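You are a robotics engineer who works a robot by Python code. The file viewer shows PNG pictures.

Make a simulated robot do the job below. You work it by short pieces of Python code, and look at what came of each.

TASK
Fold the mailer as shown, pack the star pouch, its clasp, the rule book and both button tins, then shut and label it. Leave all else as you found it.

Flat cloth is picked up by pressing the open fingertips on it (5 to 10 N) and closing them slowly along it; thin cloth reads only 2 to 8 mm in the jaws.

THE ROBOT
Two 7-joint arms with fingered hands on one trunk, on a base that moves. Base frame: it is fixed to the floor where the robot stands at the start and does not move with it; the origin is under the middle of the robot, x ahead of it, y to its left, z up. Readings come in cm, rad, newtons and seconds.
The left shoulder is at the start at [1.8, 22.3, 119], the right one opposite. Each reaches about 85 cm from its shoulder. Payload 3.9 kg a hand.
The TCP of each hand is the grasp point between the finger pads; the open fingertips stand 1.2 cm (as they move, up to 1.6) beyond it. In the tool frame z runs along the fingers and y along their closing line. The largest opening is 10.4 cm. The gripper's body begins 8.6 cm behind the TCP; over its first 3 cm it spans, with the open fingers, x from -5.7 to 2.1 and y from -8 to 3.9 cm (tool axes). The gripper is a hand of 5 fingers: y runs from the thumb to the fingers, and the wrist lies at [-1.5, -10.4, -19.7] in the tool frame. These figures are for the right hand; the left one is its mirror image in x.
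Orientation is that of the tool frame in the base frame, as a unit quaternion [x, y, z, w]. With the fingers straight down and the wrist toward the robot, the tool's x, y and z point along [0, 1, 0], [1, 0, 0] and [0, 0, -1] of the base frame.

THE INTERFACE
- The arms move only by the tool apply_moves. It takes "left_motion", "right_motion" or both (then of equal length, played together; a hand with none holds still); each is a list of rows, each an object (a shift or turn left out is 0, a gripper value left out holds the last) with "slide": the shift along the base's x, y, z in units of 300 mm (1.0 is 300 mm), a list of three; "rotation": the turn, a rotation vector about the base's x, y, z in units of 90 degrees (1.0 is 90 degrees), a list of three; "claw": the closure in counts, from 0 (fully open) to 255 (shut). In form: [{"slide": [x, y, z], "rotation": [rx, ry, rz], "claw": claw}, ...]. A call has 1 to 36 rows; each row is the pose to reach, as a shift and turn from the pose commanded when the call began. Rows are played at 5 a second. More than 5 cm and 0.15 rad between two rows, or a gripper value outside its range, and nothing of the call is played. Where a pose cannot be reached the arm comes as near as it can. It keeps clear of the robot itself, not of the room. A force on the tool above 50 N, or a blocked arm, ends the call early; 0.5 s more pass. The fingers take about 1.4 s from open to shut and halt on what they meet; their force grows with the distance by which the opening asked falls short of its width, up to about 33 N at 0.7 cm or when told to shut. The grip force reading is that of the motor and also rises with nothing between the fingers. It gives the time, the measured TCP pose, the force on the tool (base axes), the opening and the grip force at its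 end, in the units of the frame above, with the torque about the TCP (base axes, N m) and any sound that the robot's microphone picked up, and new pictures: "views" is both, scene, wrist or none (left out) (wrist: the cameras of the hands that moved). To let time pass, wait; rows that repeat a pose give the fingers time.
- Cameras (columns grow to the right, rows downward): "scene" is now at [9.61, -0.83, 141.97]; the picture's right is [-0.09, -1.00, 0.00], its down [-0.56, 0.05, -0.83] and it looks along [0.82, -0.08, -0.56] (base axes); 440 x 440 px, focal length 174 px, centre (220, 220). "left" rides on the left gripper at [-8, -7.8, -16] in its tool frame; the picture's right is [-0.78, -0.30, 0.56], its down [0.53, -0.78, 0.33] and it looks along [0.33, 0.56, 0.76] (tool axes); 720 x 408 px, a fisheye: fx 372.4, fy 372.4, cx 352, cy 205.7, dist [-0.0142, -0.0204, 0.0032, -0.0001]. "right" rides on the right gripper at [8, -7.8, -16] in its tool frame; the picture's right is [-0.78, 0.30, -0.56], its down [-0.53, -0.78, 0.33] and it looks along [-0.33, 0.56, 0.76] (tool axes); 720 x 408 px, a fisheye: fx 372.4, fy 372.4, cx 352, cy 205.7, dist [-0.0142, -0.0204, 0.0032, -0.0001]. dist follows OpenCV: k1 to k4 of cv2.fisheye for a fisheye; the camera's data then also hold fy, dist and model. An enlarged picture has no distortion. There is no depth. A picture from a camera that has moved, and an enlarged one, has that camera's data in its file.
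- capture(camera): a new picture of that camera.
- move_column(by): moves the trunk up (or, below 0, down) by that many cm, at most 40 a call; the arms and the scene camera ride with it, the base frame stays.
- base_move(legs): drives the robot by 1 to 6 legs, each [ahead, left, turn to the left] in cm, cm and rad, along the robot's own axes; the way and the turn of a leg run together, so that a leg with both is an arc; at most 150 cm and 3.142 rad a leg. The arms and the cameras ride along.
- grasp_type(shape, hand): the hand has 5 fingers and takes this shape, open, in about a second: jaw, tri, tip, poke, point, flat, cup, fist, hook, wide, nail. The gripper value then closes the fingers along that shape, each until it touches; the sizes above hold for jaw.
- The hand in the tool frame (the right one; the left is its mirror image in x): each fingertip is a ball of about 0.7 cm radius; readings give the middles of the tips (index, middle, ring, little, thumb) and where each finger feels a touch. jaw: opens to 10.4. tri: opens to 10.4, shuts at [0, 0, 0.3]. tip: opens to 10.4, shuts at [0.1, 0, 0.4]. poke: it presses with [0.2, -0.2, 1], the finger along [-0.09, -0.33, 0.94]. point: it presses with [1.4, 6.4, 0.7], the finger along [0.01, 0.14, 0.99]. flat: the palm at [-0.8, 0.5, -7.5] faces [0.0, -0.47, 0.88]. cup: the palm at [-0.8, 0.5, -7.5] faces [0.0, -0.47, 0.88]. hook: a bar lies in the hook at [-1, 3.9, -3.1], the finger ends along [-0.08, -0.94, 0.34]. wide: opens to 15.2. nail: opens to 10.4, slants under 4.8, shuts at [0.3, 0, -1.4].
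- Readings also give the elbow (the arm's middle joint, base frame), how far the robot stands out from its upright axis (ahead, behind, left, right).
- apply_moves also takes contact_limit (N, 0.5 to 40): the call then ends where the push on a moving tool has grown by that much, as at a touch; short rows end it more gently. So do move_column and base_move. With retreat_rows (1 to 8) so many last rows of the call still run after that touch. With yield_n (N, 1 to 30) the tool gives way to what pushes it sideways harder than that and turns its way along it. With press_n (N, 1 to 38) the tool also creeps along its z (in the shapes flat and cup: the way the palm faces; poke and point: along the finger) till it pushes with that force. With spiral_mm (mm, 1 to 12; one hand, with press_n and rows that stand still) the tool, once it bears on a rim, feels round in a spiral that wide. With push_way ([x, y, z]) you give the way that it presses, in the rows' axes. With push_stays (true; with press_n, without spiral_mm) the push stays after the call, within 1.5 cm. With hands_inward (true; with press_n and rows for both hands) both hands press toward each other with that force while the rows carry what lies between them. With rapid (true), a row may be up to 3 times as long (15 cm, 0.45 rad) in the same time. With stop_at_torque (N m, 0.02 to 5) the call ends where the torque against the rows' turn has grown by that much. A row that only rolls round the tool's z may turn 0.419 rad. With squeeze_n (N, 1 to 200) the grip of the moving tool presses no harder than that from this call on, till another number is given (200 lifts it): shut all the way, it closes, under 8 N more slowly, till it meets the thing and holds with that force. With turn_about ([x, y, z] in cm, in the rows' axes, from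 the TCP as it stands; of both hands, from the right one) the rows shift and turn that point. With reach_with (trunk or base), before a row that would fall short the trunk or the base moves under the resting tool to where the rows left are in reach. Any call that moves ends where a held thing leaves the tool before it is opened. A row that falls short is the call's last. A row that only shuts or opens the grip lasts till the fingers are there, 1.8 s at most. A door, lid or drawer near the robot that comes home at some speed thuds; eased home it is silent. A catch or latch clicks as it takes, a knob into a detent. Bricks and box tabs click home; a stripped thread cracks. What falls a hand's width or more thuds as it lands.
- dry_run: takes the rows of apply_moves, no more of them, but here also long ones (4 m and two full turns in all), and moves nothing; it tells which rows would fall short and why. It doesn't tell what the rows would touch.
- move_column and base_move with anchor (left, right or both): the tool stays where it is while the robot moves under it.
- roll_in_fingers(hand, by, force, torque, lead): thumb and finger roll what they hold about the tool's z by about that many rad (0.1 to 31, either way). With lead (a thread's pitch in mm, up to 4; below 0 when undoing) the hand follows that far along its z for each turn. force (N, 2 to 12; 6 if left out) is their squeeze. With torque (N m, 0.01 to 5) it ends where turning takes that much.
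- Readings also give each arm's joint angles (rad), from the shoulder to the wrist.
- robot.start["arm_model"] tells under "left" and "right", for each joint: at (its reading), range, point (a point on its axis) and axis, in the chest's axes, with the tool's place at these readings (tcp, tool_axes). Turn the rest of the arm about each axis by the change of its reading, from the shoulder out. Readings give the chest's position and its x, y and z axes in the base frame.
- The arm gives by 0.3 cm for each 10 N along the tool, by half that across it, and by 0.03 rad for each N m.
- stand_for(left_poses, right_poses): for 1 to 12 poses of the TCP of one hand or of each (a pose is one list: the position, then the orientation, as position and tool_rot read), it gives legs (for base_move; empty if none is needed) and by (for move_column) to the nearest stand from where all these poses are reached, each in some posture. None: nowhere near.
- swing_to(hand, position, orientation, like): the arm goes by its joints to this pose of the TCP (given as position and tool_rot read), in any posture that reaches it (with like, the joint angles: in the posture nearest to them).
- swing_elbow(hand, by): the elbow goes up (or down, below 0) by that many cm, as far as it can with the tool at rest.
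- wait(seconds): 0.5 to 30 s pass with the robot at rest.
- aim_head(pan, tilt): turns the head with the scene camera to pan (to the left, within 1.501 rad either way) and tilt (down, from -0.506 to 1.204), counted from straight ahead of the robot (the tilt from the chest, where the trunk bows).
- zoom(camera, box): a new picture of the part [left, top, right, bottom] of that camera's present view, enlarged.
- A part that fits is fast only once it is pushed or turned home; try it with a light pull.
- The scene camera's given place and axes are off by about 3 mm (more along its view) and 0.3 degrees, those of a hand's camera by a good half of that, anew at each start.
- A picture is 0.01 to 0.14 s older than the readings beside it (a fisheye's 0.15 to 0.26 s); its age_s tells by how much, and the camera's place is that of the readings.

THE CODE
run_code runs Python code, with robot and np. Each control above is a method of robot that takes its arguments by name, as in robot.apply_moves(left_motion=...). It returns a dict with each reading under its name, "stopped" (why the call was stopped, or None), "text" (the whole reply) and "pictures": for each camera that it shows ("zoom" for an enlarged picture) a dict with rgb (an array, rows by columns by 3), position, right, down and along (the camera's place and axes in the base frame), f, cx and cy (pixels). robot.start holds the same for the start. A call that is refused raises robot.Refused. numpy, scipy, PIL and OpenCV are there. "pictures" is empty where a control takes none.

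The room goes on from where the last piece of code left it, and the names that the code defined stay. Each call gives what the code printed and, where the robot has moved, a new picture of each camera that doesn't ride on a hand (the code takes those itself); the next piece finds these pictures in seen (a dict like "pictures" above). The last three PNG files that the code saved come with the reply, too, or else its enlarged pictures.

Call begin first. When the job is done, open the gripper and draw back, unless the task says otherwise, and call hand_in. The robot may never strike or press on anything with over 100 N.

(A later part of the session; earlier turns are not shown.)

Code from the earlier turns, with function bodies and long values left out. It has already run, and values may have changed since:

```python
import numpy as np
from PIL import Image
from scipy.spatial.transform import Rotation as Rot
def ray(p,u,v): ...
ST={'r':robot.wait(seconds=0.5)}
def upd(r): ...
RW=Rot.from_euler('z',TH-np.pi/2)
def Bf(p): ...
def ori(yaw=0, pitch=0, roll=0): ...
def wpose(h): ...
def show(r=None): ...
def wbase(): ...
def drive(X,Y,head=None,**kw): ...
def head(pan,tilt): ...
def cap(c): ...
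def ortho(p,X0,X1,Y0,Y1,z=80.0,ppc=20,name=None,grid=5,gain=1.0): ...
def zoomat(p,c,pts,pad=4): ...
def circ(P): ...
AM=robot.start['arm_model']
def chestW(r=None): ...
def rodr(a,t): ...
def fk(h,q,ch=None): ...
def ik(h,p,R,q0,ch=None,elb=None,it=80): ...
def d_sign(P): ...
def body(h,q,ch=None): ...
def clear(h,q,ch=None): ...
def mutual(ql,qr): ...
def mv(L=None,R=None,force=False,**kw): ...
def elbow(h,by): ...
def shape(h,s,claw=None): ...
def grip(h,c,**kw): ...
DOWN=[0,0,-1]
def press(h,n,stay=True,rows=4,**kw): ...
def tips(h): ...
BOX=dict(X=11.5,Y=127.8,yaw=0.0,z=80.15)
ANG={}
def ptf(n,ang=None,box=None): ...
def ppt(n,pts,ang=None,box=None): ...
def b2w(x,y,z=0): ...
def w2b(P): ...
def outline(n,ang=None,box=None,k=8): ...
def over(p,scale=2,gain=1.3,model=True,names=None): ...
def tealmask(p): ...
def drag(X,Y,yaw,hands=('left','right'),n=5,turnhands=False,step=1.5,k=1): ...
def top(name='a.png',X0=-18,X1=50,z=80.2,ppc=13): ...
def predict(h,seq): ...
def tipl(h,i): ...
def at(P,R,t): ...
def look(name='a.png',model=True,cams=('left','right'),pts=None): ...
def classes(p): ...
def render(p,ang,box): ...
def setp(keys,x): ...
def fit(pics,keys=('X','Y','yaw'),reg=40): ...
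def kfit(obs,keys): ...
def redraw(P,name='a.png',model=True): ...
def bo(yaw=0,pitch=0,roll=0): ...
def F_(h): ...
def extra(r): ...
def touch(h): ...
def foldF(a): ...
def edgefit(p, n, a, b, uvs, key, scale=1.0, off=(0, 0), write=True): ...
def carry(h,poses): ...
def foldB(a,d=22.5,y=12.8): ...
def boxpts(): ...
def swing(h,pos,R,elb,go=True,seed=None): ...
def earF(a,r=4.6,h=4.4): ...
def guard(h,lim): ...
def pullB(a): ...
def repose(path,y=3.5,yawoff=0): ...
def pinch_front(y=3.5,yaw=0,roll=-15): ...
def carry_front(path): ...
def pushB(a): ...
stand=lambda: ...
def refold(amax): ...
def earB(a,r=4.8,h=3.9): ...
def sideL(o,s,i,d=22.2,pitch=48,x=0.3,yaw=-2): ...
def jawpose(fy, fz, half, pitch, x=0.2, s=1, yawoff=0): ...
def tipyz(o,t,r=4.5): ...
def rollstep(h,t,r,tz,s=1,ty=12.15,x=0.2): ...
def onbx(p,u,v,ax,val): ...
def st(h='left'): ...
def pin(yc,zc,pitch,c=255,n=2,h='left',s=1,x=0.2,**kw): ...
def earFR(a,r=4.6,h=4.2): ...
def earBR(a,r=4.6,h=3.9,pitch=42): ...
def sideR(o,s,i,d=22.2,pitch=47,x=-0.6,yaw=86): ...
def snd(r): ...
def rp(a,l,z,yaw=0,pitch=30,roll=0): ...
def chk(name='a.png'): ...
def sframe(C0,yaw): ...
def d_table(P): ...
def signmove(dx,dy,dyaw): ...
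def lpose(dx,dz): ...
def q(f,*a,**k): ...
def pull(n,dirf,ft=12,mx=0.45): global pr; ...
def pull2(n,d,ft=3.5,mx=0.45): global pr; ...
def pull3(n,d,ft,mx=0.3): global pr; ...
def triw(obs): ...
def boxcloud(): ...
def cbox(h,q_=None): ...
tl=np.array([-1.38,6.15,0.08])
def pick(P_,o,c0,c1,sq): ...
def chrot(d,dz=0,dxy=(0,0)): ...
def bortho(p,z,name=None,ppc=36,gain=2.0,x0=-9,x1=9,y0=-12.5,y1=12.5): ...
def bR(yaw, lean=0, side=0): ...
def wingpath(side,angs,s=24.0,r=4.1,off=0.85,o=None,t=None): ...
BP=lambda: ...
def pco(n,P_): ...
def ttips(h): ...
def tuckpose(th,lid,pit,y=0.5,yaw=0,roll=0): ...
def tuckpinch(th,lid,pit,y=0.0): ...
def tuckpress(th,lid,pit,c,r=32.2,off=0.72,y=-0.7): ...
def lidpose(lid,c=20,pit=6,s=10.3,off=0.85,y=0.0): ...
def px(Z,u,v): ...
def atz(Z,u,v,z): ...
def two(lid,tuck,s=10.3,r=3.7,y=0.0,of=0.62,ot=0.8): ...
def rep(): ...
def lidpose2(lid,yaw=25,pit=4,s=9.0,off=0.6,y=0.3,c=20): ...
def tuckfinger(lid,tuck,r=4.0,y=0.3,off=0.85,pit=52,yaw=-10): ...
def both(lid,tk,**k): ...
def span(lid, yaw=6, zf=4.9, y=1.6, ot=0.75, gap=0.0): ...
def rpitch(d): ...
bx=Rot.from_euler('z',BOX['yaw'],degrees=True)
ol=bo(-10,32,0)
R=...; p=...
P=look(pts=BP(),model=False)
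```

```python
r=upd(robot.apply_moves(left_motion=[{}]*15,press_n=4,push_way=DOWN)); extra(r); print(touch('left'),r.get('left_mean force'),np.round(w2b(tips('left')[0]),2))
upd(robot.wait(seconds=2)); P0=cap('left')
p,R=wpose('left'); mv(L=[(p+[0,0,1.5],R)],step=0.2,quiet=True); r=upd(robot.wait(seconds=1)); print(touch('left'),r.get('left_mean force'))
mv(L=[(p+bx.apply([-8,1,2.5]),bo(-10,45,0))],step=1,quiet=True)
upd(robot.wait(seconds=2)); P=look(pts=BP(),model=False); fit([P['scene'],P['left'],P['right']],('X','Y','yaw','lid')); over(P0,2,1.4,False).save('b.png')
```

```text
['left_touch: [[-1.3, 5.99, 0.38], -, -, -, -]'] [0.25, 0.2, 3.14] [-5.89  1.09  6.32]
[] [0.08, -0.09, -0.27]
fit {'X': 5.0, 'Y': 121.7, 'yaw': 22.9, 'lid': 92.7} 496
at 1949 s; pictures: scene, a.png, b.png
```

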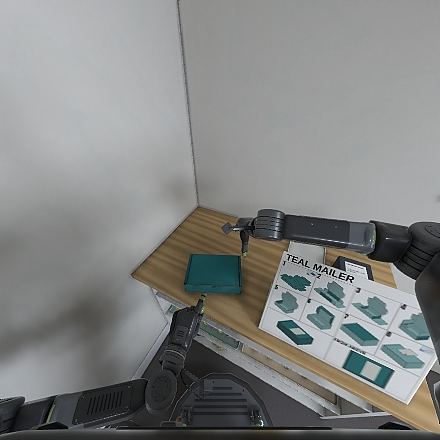

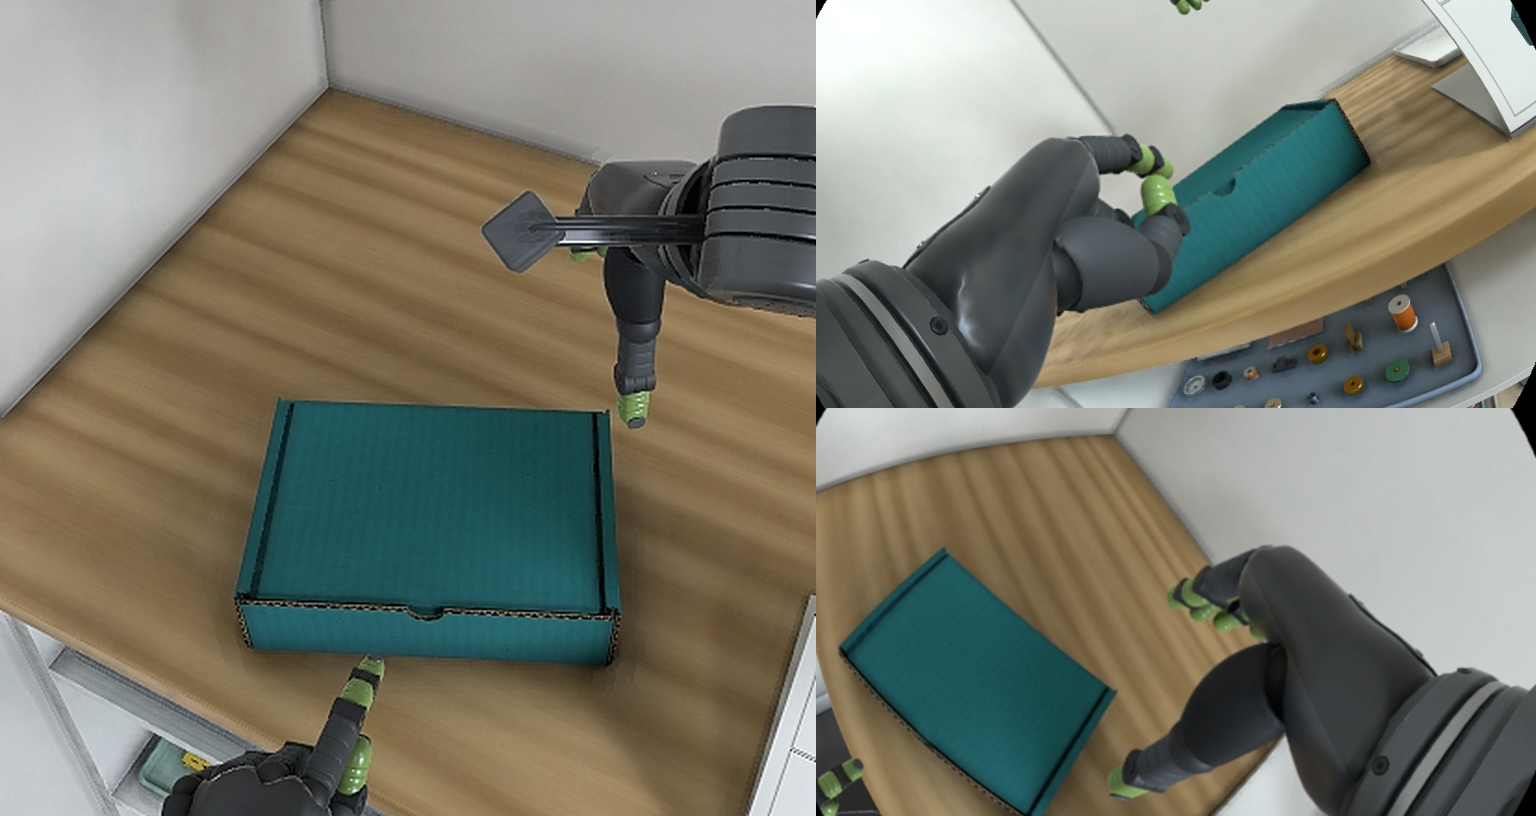

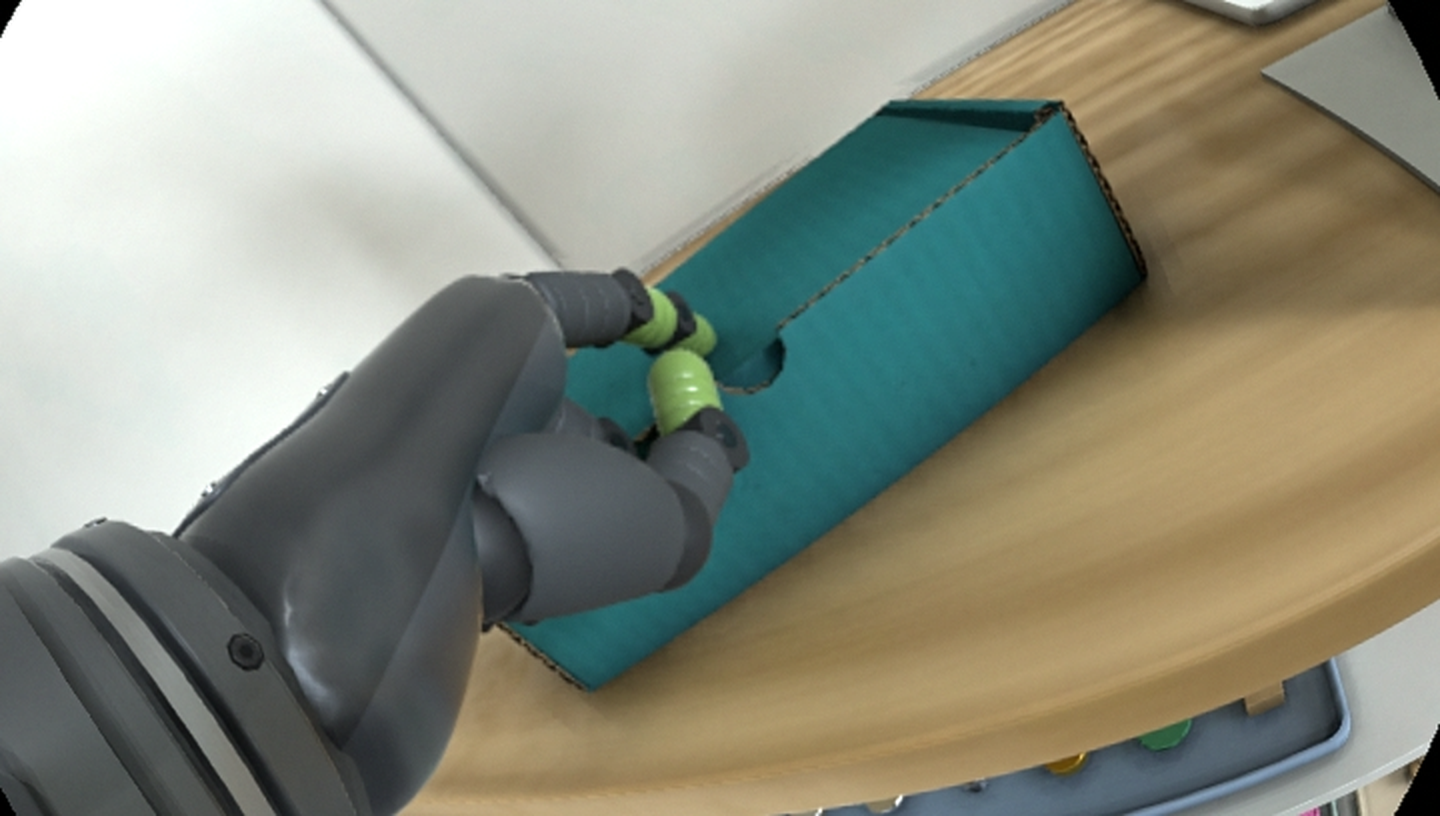

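```python
ANG.update(lid=92,tuck=88)
mv(L=[(b2w(-10,4,16),bo(-10,35,0)),([8,120,101],ori(10,25))],R=[([5,101,121],ori(28,25))],step=2,quiet=True); show()
shape('left','tri',200); print(ttips('left').tolist())
c,C=chestW(); b=np.array([*wbase()[:2],0]); h0=wbase()[2]
for d in (0,-15,-30,-45,-60,-80):
    ch=chrot(d,0,(3*min(1,-d/60),2*min(1,-d/60))); print(d,clear('right',ST['r']['right_joint angles'],ch),np.round(fk('right',ST['r']['right_joint angles'],ch)[0]))
op=ori(90,-90)
for hd in (-35,-50):
  ch=chrot(hd-h0,0,(3.2,2))
  for s in ([0.3,0.8,-0.3,1.6,2,-1,1],[0.3,0.8,-0.3,1.6,-2,-1,-1],[0.3,0.8,-0.3,1.6,-1,1,-1],[0.3,0.8,-0.3,1.6,-1,-1,-1.5],[0.3,0.8,-0.3,1.6,1,-1,2.5]):
    qq,e,a,PP=ik('left',np.array([22,70.8,87.45]),op,s,ch=ch,elb=[10,122,112],it=150); print(hd,round(e+a/3,1),clear('left',qq,ch),np.round(PP[3]),np.round(qq,2))
```

```text
pred left (8.9, 'upper-lwall') err 3.3 elb [-35. 118.  97.] [ 0.32 -0.16 -0.41  1.89  2.84  1.17 -2.98]
Traceback (most recent call last):
  File "code297", line 2, in <module>
    mv(L=[(b2w(-10,4,16),bo(-10,35,0)),([8,120,101],ori(10,25))],R=[([5,101,121],ori(28,25))],step=2,quiet=True); show()
    ~~^^^^^^^^^^^^^^^^^^^^^^^^^^^^^^^^^^^^^^^^^^^^^^^^^^^^^^^^^^^^^^^^^^^^^^^^^^^^^^^^^^^^^^^^^^^^^^^^^^^^^^^^^^
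  File "code22", line 41, in mv
    r=_mv(L=L,R=R,**kw)
  File "code13", line 50, in mv
    assert len(L)==len(R)
           ^^^^^^^^^^^^^^
AssertionError
at 1949 s; pictures: none, as the robot has not moved
```

```python
mv(R=[([5,101,121],ori(28,25))],step=2,quiet=True)
mv(L=[(b2w(-11,6,17),bo(-18,35,0))],step=2,quiet=True); show(); print(ST['r']['left_joint angles'])
c,C=chestW(); b=np.array([*wbase()[:2],0]); h0=wbase()[2]
for d in (0,-15,-30,-45,-60,-80):
    ch=chrot(d,0,(3*min(1,-d/60),2*min(1,-d/60))); print(d,clear('right',ST['r']['right_joint angles'],ch),np.round(fk('right',ST['r']['right_joint angles'],ch)[0]))
op=ori(90,-90)
for hd in (-25,-45):
  ch=chrot(hd-h0,0,(3.2,2))
  for s in ([0.3,0.8,-0.3,1.6,2,-1,1],[0.3,0.8,-0.3,1.6,-2,-1,-1],[0.3,0.8,-0.3,1.6,-1,1,-1],[0.3,0.8,-0.3,1.6,-1,-1,-1.5],[0.3,0.8,-0.3,1.6,1,-1,2.5]):
    qq,e,a,PP=ik('left',np.array([22,70.8,87.45]),op,s,ch=ch,elb=[10,122,112],it=150); print(hd,round(e+a/3,1),clear('left',qq,ch),np.round(PP[3]),np.round(qq,2))
```

```text
L [ -7.27 123.05  97.02] ypr [ 5. 35.  0.] F [-0.4  0.4 -0.1] gap 0.0 g 0.1 elb [-48. 145. 109.]
R [  5.25 101.21 120.88] ypr [28. 25.  0.] F [-0.5 -0.7  0.7] gap 9.72 g 0.1 elb [  0.  63. 131.]
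[0.543, 0.89, -1.281, 2.314, 2.702, 1.0, -1.791]
0 (18.7, 'hand-sign') [  5. 101. 121.]
-15 (18.8, 'hand-sign') [  5.  90. 121.]
-30 (19.9, 'hand-sign') [  3.  79. 121.]
-45 (22.5, 'hand-sign') [ -3.  70. 121.]
-60 (27.5, 'hand-sign') [-11.  63. 121.]
-80 (38.2, 'hand-sign') [-25.  56. 121.]
-25 0.0 (-0.9, 'fore-sign') [  2. 110. 112.] [ 1.09  0.16 -1.64  0.55  2.54 -0.6   1.66]
-25 0.0 (-0.9, 'fore-sign') [  2. 110. 112.] [ 1.09  0.16 -1.64  0.55 -0.6   0.6  -1.49]
-25 0.0 (-0.9, 'fore-sign') [  2. 110. 112.] [ 1.09  0.16 -1.64  0.55 -0.6   0.6  -1.49]
-25 0.0 (-0.9, 'fore-sign') [  2. 110. 112.] [ 1.09  0.16 -1.64  0.55 -0.6   0.6  -1.49]
-25 0.0 (-0.9, 'fore-sign') [  2. 110. 112.] [ 1.09  0.16 -1.64  0.55  2.54 -0.6   1.66]
-45 0.0 (2.9, 'hand-table') [  9. 115. 111.] [ 0.85  0.74 -1.3   1.16  2.02 -0.38  2.11]
-45 0.0 (2.9, 'hand-table') [  9. 115. 111.] [ 0.85  0.74 -1.3   1.16 -1.12  0.38 -1.03]
-45 0.0 (2.9, 'hand-table') [  9. 115. 111.] [ 0.85  0.74 -1.3   1.16 -1.12  0.38 -1.03]
-45 0.0 (2.9, 'hand-table') [  9. 115. 111.] [ 0.85  0.74 -1.3   1.16 -1.12  0.38 -1.03]
-45 0.0 (2.9, 'hand-table') [  9. 115. 111.] [ 0.85  0.74 -1.3   1.16  2.02 -0.38  2.11]
at 1954 s; pictures: scene
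```

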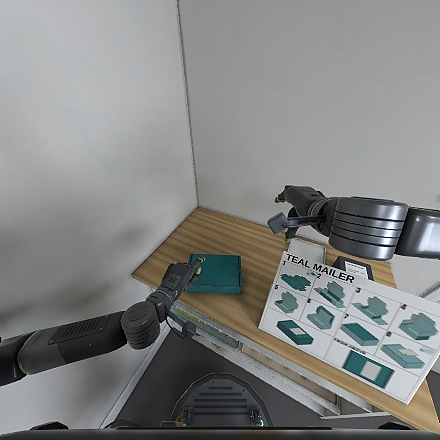

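```python
mv(L=[([8,120,104],ori(-10,30))],step=2,quiet=True); show(); print(ST['r']['left_joint angles'])
swing('left',[12,120,106],ori(-10,22),[-28,128,104],go=False,seed=[0.5,0.2,-0.4,1.6,0.3,-1.1,0.3])
```

```text
pred left (2.3, 'upper-lwall') err 2.6 elb [-24. 137. 140.] [ 2.02  0.25 -2.55  1.9   2.84  0.72 -0.6 ]
  > left hand out of reach, approached as far as the arm can: row 6 (row 6: joint 3, 5 at its end (1 is at the shoulder); short by 2.1 cm and 0.017 rad)
L [  0.94 121.15 100.86] ypr [-4. 32. -0.] F [-0.1  0.   1. ] gap 0.0 g 0.0 elb [-26. 142. 136.]
R [  5.44 101.05 120.9 ] ypr [28. 25. -0.] F [0.  0.  0.4] gap 9.72 g 0.1 elb [  0.  63. 131.]
  > left hand out of reach, approached as far as the arm can: row 6 (row 6: joint 3, 5 at its end (1 is at the shoulder); short by 2.1 cm and 0.017 rad)
[1.902, 0.403, -2.557, 2.147, 2.862, 1.038, -0.757]
swing [ 0.67  0.06 -0.48  1.71  0.42 -1.23  0.02] err 0.0 0 elb [-29. 128. 103.] (8.5, 'upper-lwall') (-3.6, 'Lhand-Rhand') tcp range [ -6.  87. 101.] [ 13. 121. 118.]
at 1957 s; pictures: scene
```

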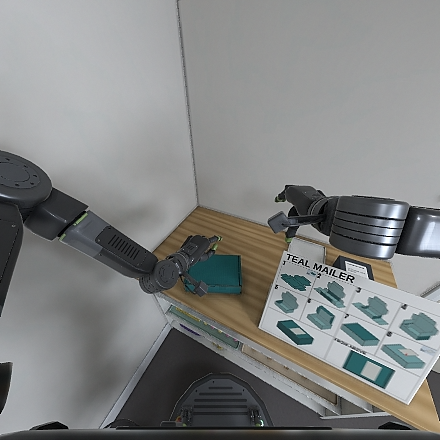

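```python
mv(R=[([5,82,122],ori(5,28))],step=2.5,quiet=True); show()
def jcheck(h,qs):
    q0=np.array(ST['r'][h+'_joint angles']); o_='left' if h=='right' else 'right'; qo=ST['r'][o_+'_joint angles']
    for q1 in qs:
        q1=np.array(q1); path=[q0+(q1-q0)*t for t in np.linspace(0,1,15)]; T=np.array([fk(h,x)[0] for x in path])
        print(np.round(q1,2),min(clear(h,x) for x in path),min(mutual(*((x,qo) if h=='left' else (qo,x))) for x in path),min(cbox(h,x) for x in path),'tcp',np.round(T.min(0)),np.round(T.max(0)),'end',np.round(T[-1]),'elb',np.round(fk(h,q1)[2][3])); q0=q1
def jswing(h,q1):
    x,M,_,_=fk(h,np.array(q1,float))
    r=upd(robot.swing_to(hand=h,position=[float(v) for v in Bf(x)],orientation=[float(v) for v in (RW*Rot.from_matrix(M)).as_quat()],like=[float(v) for v in q1])); extra(r); print(r[h+'_joint angles'])
qA,e,a,PP=ik('left',np.array([20,110,103]),ori(140,-90),[0.9,0.3,-0.9,1.5,2.0,-0.4,2.1],elb=[-22,130,106],it=150); print(e,a)
q0=np.array(ST['r']['left_joint angles'])
jcheck('left',[qA])
jcheck('left',[[1.6,0.2,-1.9,1.6,2.6,0.3,-0.2],qA])
```

```text
pred right (18.8, 'hand-sign') err 8.3 elb [-14.  48. 128.] [ 1.86  1.61 -1.38  2.49  0.87 -1.62  1.38]
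  > right hand out of reach, approached as far as the arm can: row 1 (row 1: joint 4 at its end (1 is at the shoulder); short by 1.0 cm and 0.017 rad)
L [  0.95 121.13 100.86] ypr [-4. 32. -0.] F [ 0.3  0.2 -0.2] gap 0.0 g 0.1 elb [-26. 142. 136.]
R [  5.27  99.59 120.96] ypr [26. 25. -0.] F [ 0.6 -0.2  0.2] gap 9.72 g 0.0 elb [ -0.  62. 131.]
  > right hand out of reach, approached as far as the arm can: row 1 (row 1: joint 4 at its end (1 is at the shoulder); short by 1.0 cm and 0.017 rad)
1.5888218580782548e-14 1.827886826694744e-14
[ 0.87  0.05 -0.81  1.23  1.01 -0.98  2.69] (4.5, 'hand-sign') (4.0, 'Lcam-Rhand') (12.4, 'hand') tcp [  1.  91. 101.] [ 20. 121. 117.] end [ 20. 110. 103.] elb [-25. 130. 107.]
[ 1.6  0.2 -1.9  1.6  2.6  0.3 -0.2] (8.2, 'hand-sign') (4.1, 'Lcam-Rhand') (17.9, 'hand') tcp [  1.  98. 101.] [ 12. 121. 113.] end [ 12.  98. 113.] elb [-21. 136. 127.]
[ 0.87  0.05 -0.81  1.23  1.01 -0.98  2.69] (6.2, 'hand-sign') (2.7, 'Lcam-Rhand') (12.4, 'hand') tcp [ 10.  92. 103.] [ 20. 110. 118.] end [ 20. 110. 103.] elb [-25. 130. 107.]
at 1958 s; pictures: scene
```

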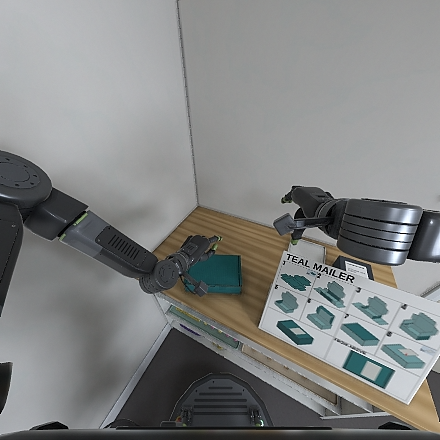

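```python
mv(R=[([14,98,124],ori(22,28)),([19,80,125],ori(0,30))],step=2.5,quiet=True); show()
def posfix(h,q_,p,idx=(0,1,2,3)):
    q_=np.array(q_,float); rg=np.array(AM[h]['range']); idx=list(idx)
    for k in range(60):
        x,M,P_,A=fk(h,q_); J=np.cross(A,x-P_).T[:,idx]
        q_[idx]+=0.5*J.T@np.linalg.solve(J@J.T+4*np.eye(3),p-x); q_=np.clip(q_,rg[:,0]+.08,rg[:,1]-.08)
    return q_
def jplan(h,qB,n=5,lift=0):
    q0=np.array(ST['r'][h+'_joint angles']); x0=fk(h,q0)[0]; x1=fk(h,qB)[0]
    return [posfix(h,q0+(qB-q0)*t,x0+(x1-x0)*t+[0,0,lift*np.sin(np.pi*t)]) for t in np.arange(1,n)/n]+[qB]
qs=jplan('left',qA,5,3); jcheck('left',qs)
```

```text
L [  1.08 121.2  100.88] ypr [-4. 32.  0.] F [-0.4  0.3  0.5] gap 0.0 g 0.0 elb [-26. 142. 136.]
R [ 18.92  80.09 125.13] ypr [ 0. 30.  0.] F [0.6 0.2 0.2] gap 9.72 g 0.0 elb [-10.  51. 129.]
[ 1.73  0.59 -2.34  1.93  2.49  0.63 -0.07] (4.5, 'upper-lwall') (31.6, 'Lupper-Rupper') (17.5, 'hand') tcp [  1. 118. 101.] [  5. 121. 103.] end [  5. 119. 103.] elb [-30. 146. 130.]
[ 1.47  0.62 -1.98  1.69  2.12  0.23  0.62] (4.3, 'upper-lwall') (31.6, 'Lupper-Rupper') (16.0, 'hand') tcp [  5. 116. 103.] [  8. 119. 105.] end [  8. 117. 105.] elb [-31. 146. 124.]
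[ 1.23  0.53 -1.58  1.49  1.75 -0.17  1.31] (4.3, 'upper-lwall') (31.6, 'Lupper-Rupper') (14.2, 'hand') tcp [  8. 114. 105.] [ 12. 117. 105.] end [ 12. 114. 105.] elb [-29. 143. 117.]
[ 1.01  0.34 -1.18  1.36  1.38 -0.58  2.  ] (6.7, 'upper-lwall') (31.6, 'Lupper-Rupper') (12.4, 'hand') tcp [ 12. 112. 104.] [ 16. 114. 105.] end [ 16. 112. 104.] elb [-28. 138. 111.]
[ 0.87  0.05 -0.81  1.23  1.01 -0.98  2.69] (11.9, 'upper-lwall') (31.6, 'Lupper-Rupper') (12.3, 'hand') tcp [ 16. 110. 103.] [ 20. 112. 105.] end [ 20. 110. 103.] elb [-25. 129. 107.]
at 1962 s; pictures: scene
```

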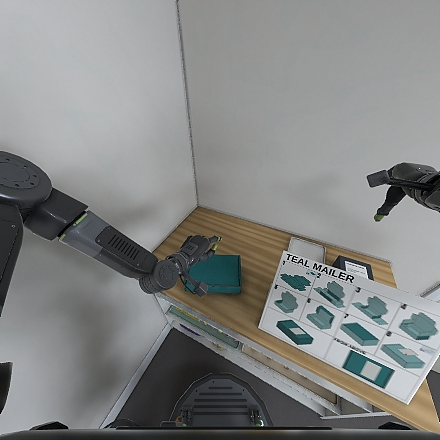

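```python
for q1 in qs: jswing('left',q1)
shape('left','tri',195); show(); print(ttips('left').tolist())
c,C=chestW(); b=np.array([*wbase()[:2],0]); h0=wbase()[2]; qq=ST['r']['left_joint angles']
for d in (-15,-30,-45,-60,-72):
    ch=chrot(d,0,(3,2)); qq,e,a,PP=ik('left',*wpose('left'),qq,ch=ch); print(d,round(e,1),clear('left',qq,ch),np.round(qq,2),clear('right',ST['r']['right_joint angles'],ch),np.round(fk('right',ST['r']['right_joint angles'],ch)[0]))
```

```text
[1.688, 0.609, -2.304, 1.925, 2.499, 0.616, -0.11]
[1.501, 0.62, -2.0, 1.702, 2.168, 0.237, 0.592]
[1.203, 0.529, -1.548, 1.497, 1.674, -0.188, 1.361]
[0.984, 0.333, -1.133, 1.365, 1.365, -0.611, 1.984]
[0.869, 0.052, -0.812, 1.243, 1.002, -0.981, 2.704]
left gap 2.27 g 0.1
L [ 20.11 109.75 103.57] ypr [ 87. -90. -53.] F [-0.1 -0.2 -0.6] gap 2.27 g 0.1 elb [-25. 130. 107.]
R [ 18.67  80.17 125.08] ypr [ 0. 30.  0.] F [0.5 0.4 0.4] gap 9.72 g 0.1 elb [-10.  51. 129.]
[[-0.77, 1.71, 0.46], [0.95, 1.64, 0.38], [2.48, -0.75, -5.68], [3.65, -0.79, -6.3], [0.04, -1.68, 0.24]]
-15 0.0 (12.4, 'hand-sign') [ 0.66  0.35 -0.68  1.67  0.83 -1.04  2.98] (22.1, 'hand-sign') [ 15.  68. 125.]
-30 0.0 (12.4, 'hand-sign') [ 0.36  0.44 -0.28  1.9   0.73 -1.18  2.98] (22.9, 'hand-sign') [  5.  55. 125.]
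-45 0.0 (12.4, 'hand-sign') [ 0.05  0.48  0.12  2.11  0.72 -1.24  2.98] (29.4, 'hand-sign') [ -8.  46. 125.]
-60 0.0 (12.4, 'hand-sign') [-0.29  0.45  0.53  2.27  0.79 -1.21  2.98] (38.9, 'cam-sign') [-22.  41. 125.]
-72 0.0 (12.4, 'hand-sign') [-0.56  0.34  0.85  2.35  0.89 -1.15  2.95] (45.9, 'cam-sign') [-35.  39. 125.]
at 1972 s; pictures: scene
```

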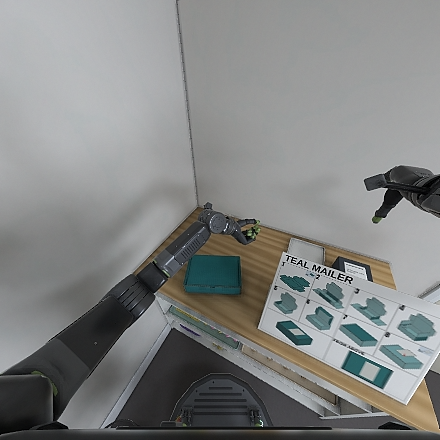

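```python
mv(L=[([21,107,103],ori(122,-90))],step=2,quiet=True); print(ST['r']['left_joint angles'])
r=drive(-37,98.7,-8,anchor='left'); print(clear('left',r['left_joint angles']),clear('right',r['right_joint angles']),r['left_joint angles'])
mv(L=[([24,100,101],ori(98,-90))],step=2,quiet=True); print(ST['r']['left_joint angles'],clear('left',ST['r']['left_joint angles']))
r=drive(-36,99.4,-46,anchor='left'); print(clear('left',r['left_joint angles']),clear('right',r['right_joint angles']),r['left_joint angles'])
mv(L=[([23,86,95],op),([22,78,89],op),([22,70.8,87.45],op)],dry=True)
```

```text
[1.018, -0.056, -0.813, 0.859, 1.375, -1.086, 2.164]
base [-36.88  98.58  -8.67]
L [ 21.1  106.51 103.01] ypr [155. -90.  33.] F [-0.3  0.3 -0.4] gap 2.31 g 0.0 elb [-15. 140. 108.]
R [  1.03  51.83 125.14] ypr [-34.  30.   0.] F [0.4 1.1 0. ] gap 9.72 g 0.0 elb [-39.  44. 129.]
(10.4, 'upper-lwall') (24.7, 'hand-sign') [0.565, 0.745, -0.555, 1.703, 1.271, -0.949, 2.704]
[0.819, 0.489, -0.632, 1.169, 1.564, -1.197, 2.063] (13.2, 'hand-sign')
base [-36.26  99.98 -46.25]
L [ 23.88  99.91 100.91] ypr [ 39. -90. -59.] F [-0.6 -0.2  0.1] gap 2.31 g 0.1 elb [ -2. 140. 116.]
R [-34.81  39.45 125.35] ypr [-72.  30.   0.] F [-0.1 -0.3 -0.3] gap 9.72 g 0.2 elb [-71.  57. 129.]
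(10.1, 'upper-lwall') (46.0, 'cam-sign') [-0.639, 1.133, 0.461, 1.785, 1.92, -0.763, 2.149]
pred left (2.5, 'fore-sign') err 0.0 elb [  4. 115. 104.] [ 0.53  0.57 -0.6   1.13  1.47 -0.7   2.18]
mutual (31.6, 'Lupper-Rupper')
every row is in reach
left fingertips at the last pose, as now bent (base frame): [[73.8, 2.6, 85.6], [73.2, 4.2, 85.6], [78.2, 7.7, 88.2], [78.5, 9.0, 88.3], [73.6, 3.4, 89.5]]
at 1988 s; pictures: scene
```

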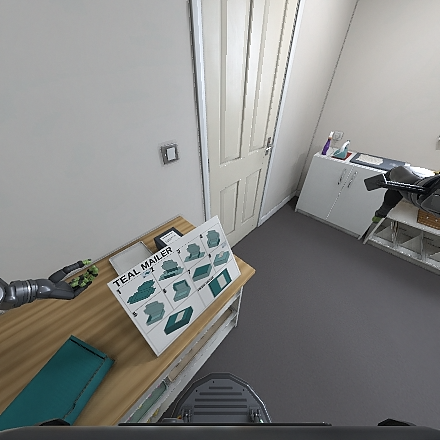

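```python
head(0.5,0.75)
mv(L=[([23,88,95],op),([22.5,82,91],op)],step=2,quiet=True); show(); print(clear('left',ST['r']['left_joint angles']),cbox('left'))
upd(robot.wait(seconds=0.8)); Pl=cap('left'); S=cap('scene')
Zs=zoomat(S,'scene',[[18,60,80],[36,76,88],[18,76,88],[36,60,88]])
I=Image.new('RGB',(1440,816+600)); I.paste(over(Pl,2,1.2,False),(0,0)); I.paste(over(Zs,600/440,1.2,False),(0,816)); I.paste(ortho(Pl,16,36,58,80,87.45,30,None,2,1.2),(620,816)); I.save('a.png')
```

```text
L [22.47 81.63 90.91] ypr [ 80. -90. -10.] F [-0.1 -0.3  0.4] gap 2.31 g 0.1 elb [  4. 125. 107.]
R [-34.77  39.23 125.19] ypr [-72.  30.   0.] F [0.6 0.1 0.1] gap 9.72 g 0.1 elb [-71.  57. 129.]
(6.5, 'hand-table') (12.2, 'fore')
at 1992 s; pictures: scene, a.png
```

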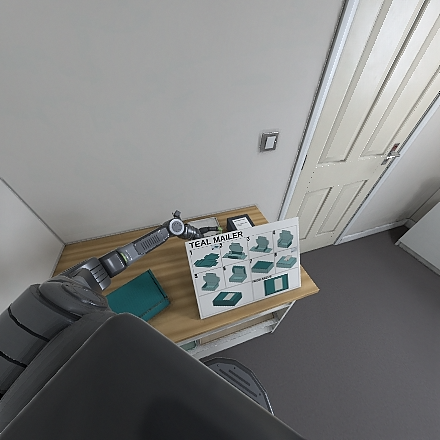

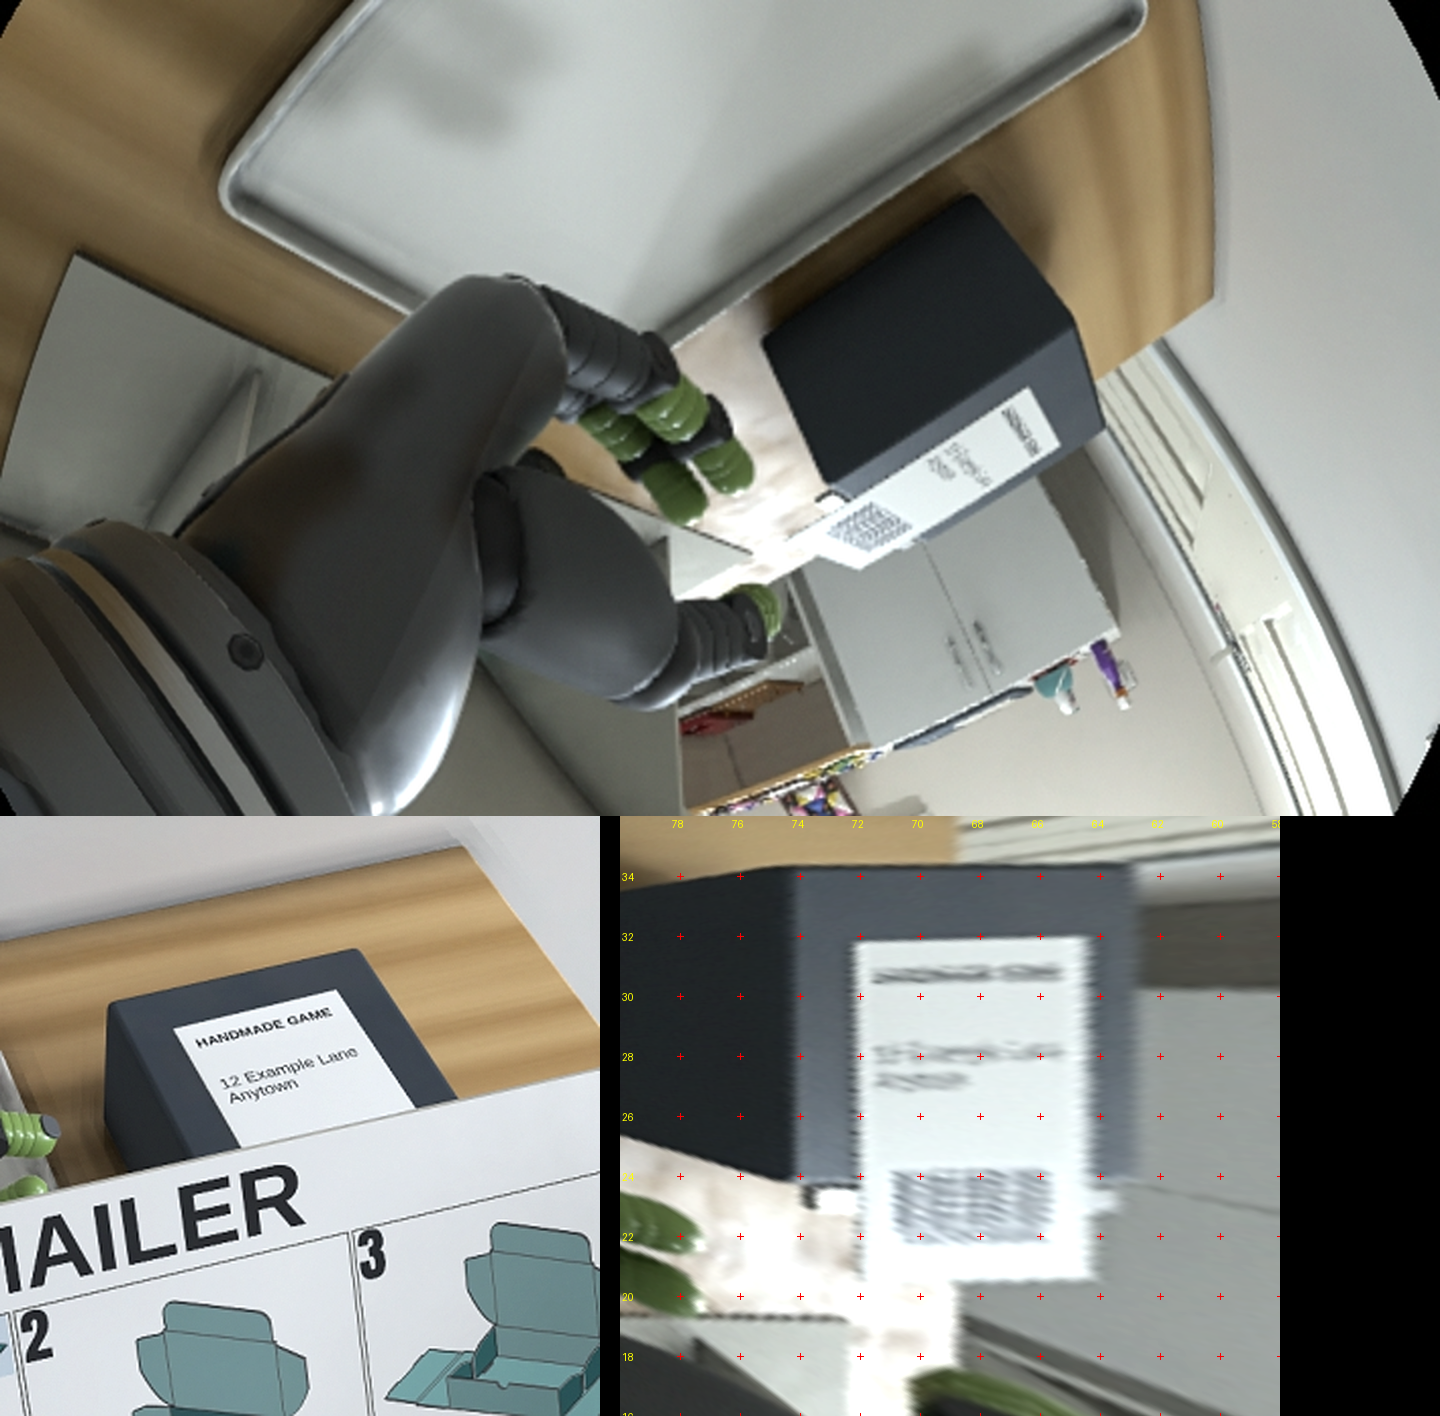

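```python
k=440/600
print(np.round(triw([ray(Zs,175*k,212*k),ray(Pl,1030/2,388/2)]),2),np.round(triw([ray(Zs,337*k,174*k),ray(Pl,1060/2,448/2)]),2))
shape('left','tip',190); print(ttips('left').tolist())
op=ori(96,-90); pp=np.array([21.45,68.9,87.5]); zt=op.apply([0,0,1])
mv(L=[(pp-zt*9+[0,0,0.3],op)],step=1.5,quiet=True)
elbow('left',7)
mv(L=[(pp-zt*4.5,op)],step=0.8,contact_limit=3,quiet=True); show(); print(clear('left',ST['r']['left_joint angles']),np.round(tips('left'),2).tolist())
upd(robot.wait(seconds=0.8)); Pl=cap('left'); over(Pl,2,1.1,False).save('a.png')
```

```text
[31.9  71.82 87.49] [31.95 64.33 87.57]
left gap 2.5 g 0.0
[[-0.01, 1.88, 0.39], [0.94, -0.33, -4.64], [2.53, -0.68, -5.49], [3.7, -0.85, -6.19], [-0.01, -2.07, 0.3]]
L [20.45 77.95 87.8 ] ypr [-97. -90. 167.] F [-0.  -0.4 -0.8] gap 2.61 g 0.1 elb [  7. 123. 111.]
R [-34.76  39.25 125.2 ] ypr [-72.  30.   0.] F [ 0.5 -0.5 -0.1] gap 9.72 g 0.0 elb [-71.  57. 129.]
(3.3, 'hand-table') [0.571, 0.944, -1.07, 1.457, 1.597, -0.286, 2.51]
L [20.92 73.38 87.57] ypr [-115.  -90.  149.] F [ 1.2 -0.   0.4] gap 2.61 g 0.1 elb [  8. 119. 110.]
R [-34.78  39.21 125.18] ypr [-72.  30.   0.] F [-0.5  0.4 -0.6] gap 9.72 g 0.1 elb [-72.  58. 129.]
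(3.1, 'hand-table') [[20.93, 73.02, 85.54], [19.5, 77.9, 87.89], [17.84, 78.58, 88.24], [16.58, 79.14, 88.3], [20.99, 73.12, 89.67]]
at 2001 s; pictures: scene, a.png
```

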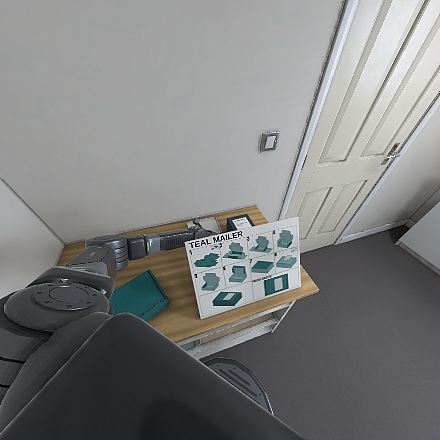

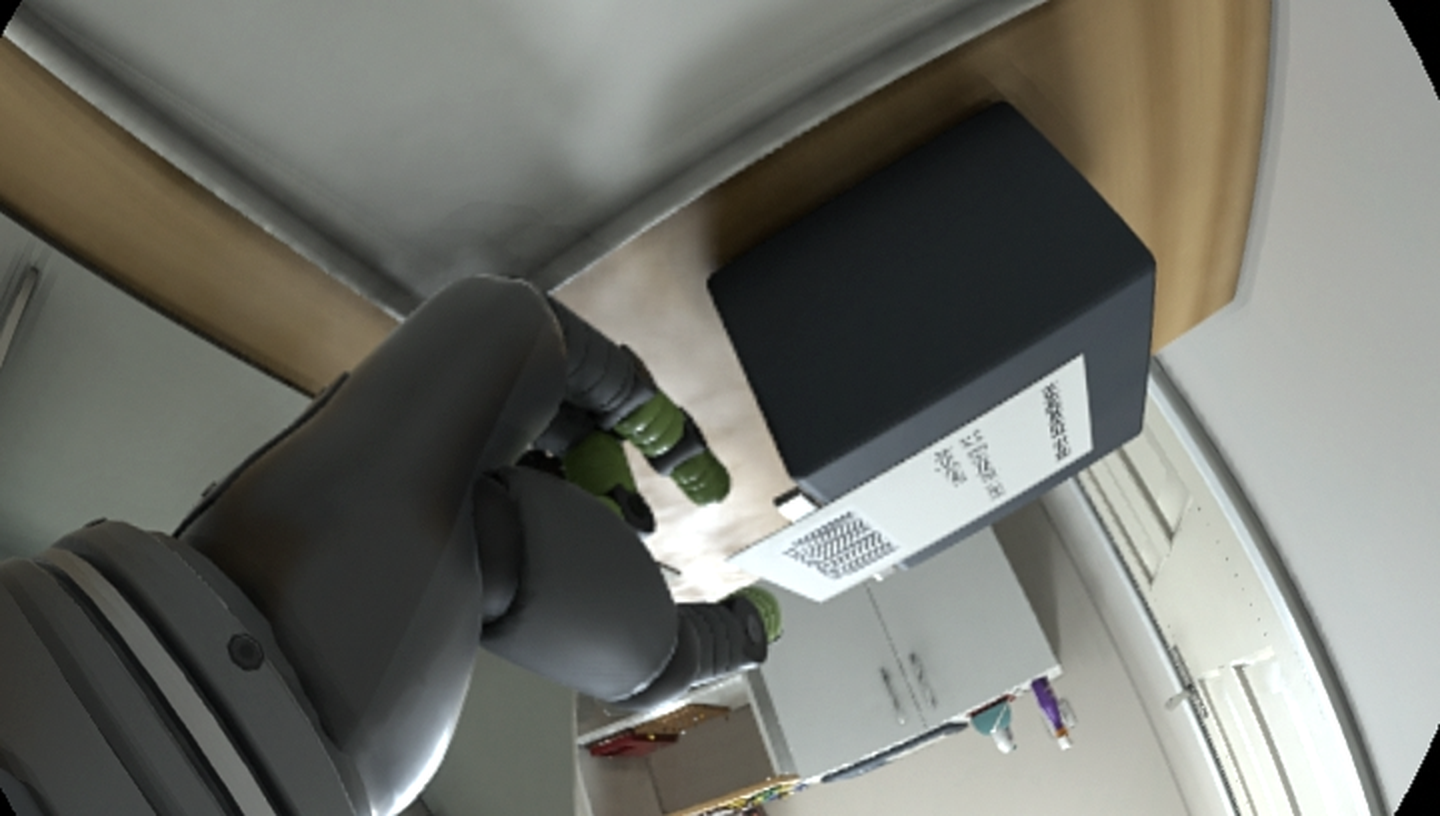

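```python
pp=np.array([21.6,69.4,87.5])
mv(L=[(pp,op)],step=0.5,contact_limit=2.5,quiet=True); print(touch('left'),F_('left'),np.round(tips('left')[[0,4]],2).tolist(),clear('left',ST['r']['left_joint angles']))
upd(robot.wait(seconds=0.8)); Pl=cap('left')
I=Image.new('RGB',(1440,816+600)); I.paste(over(Pl,2,1.1,False),(0,0)); I.paste(ortho(Pl,16,36,58,80,87.52,30,None,2,1.0),(620,816)); I.save('a.png')
```

```text
pred left (1.7, 'fore-sign') err 0.0 elb [  8. 115. 109.] [ 0.74  0.71 -1.12  1.2   1.55 -0.36  2.53]
  near: left (1.7, 'fore-sign')
[] [-0.4 -0.1 -1.1] [[21.65, 68.91, 85.55], [21.71, 69.01, 89.68]] (1.7, 'fore-sign')
at 2004 s; pictures: scene, a.png
```

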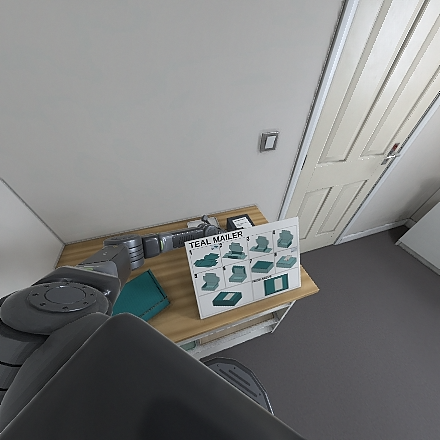

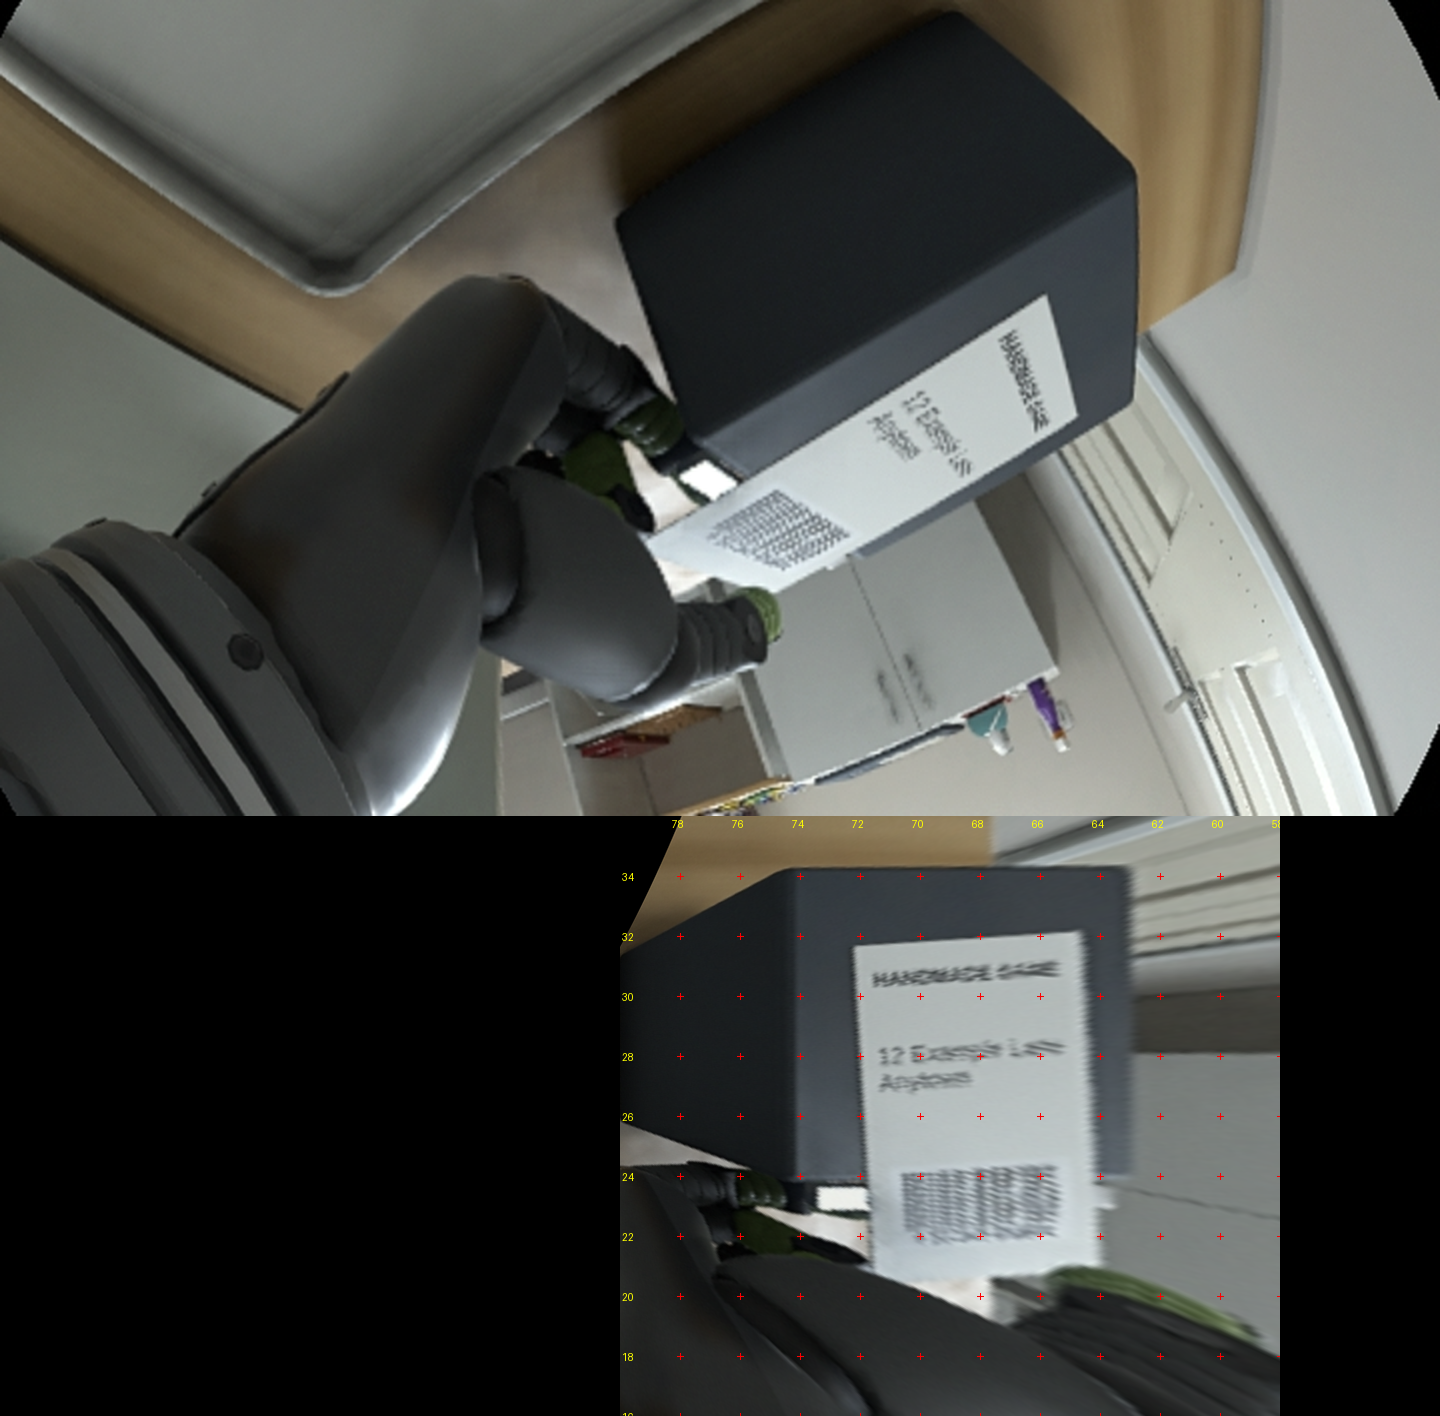

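```python
p,R=wpose('left'); mv(L=[([21.6,70.0,87.5],op)],step=0.3,quiet=True)
r=upd(robot.apply_moves(left_motion=[{'claw':235}]*2,squeeze_n=9)); print(touch('left'),np.round(tips('left')[[0,4]],2).tolist())
r=upd(robot.apply_moves(left_motion=[{'claw':255}]*3)); extra(r); print(touch('left'),np.round(tips('left')[[0,4]],2).tolist(),r['left_finger_gap'],r['left_gripper_force'],F_('left'))
r=upd(robot.wait(seconds=0.8)); print(touch('left'),r['left_mean force']); Pl=cap('left')
I=Image.new('RGB',(1440,816+600)); I.paste(over(Pl,2,1.1,False),(0,0)); I.paste(ortho(Pl,16,36,58,80,87.52,30,None,2,1.0),(620,816)); I.save('a.png')
```

```text
near: left (2.1, 'fore-sign')
[] [[21.83, 69.69, 86.53], [21.71, 69.73, 88.85]]
['left_touch: [[-0.22, 0.02, 0.27], -, -, -, [-0.07, -0.1, 0.35]]'] [[21.78, 69.8, 87.21], [21.63, 69.92, 88.25]] 0.0 9.1 [0.5 0.2 0.5]
['left_touch: [[-0.3, -0.04, 0.31], -, -, -, [-0.1, -0.16, 0.29]]'] [-0.14, 0.23, -0.05]
at 2009 s; pictures: scene, a.png
```

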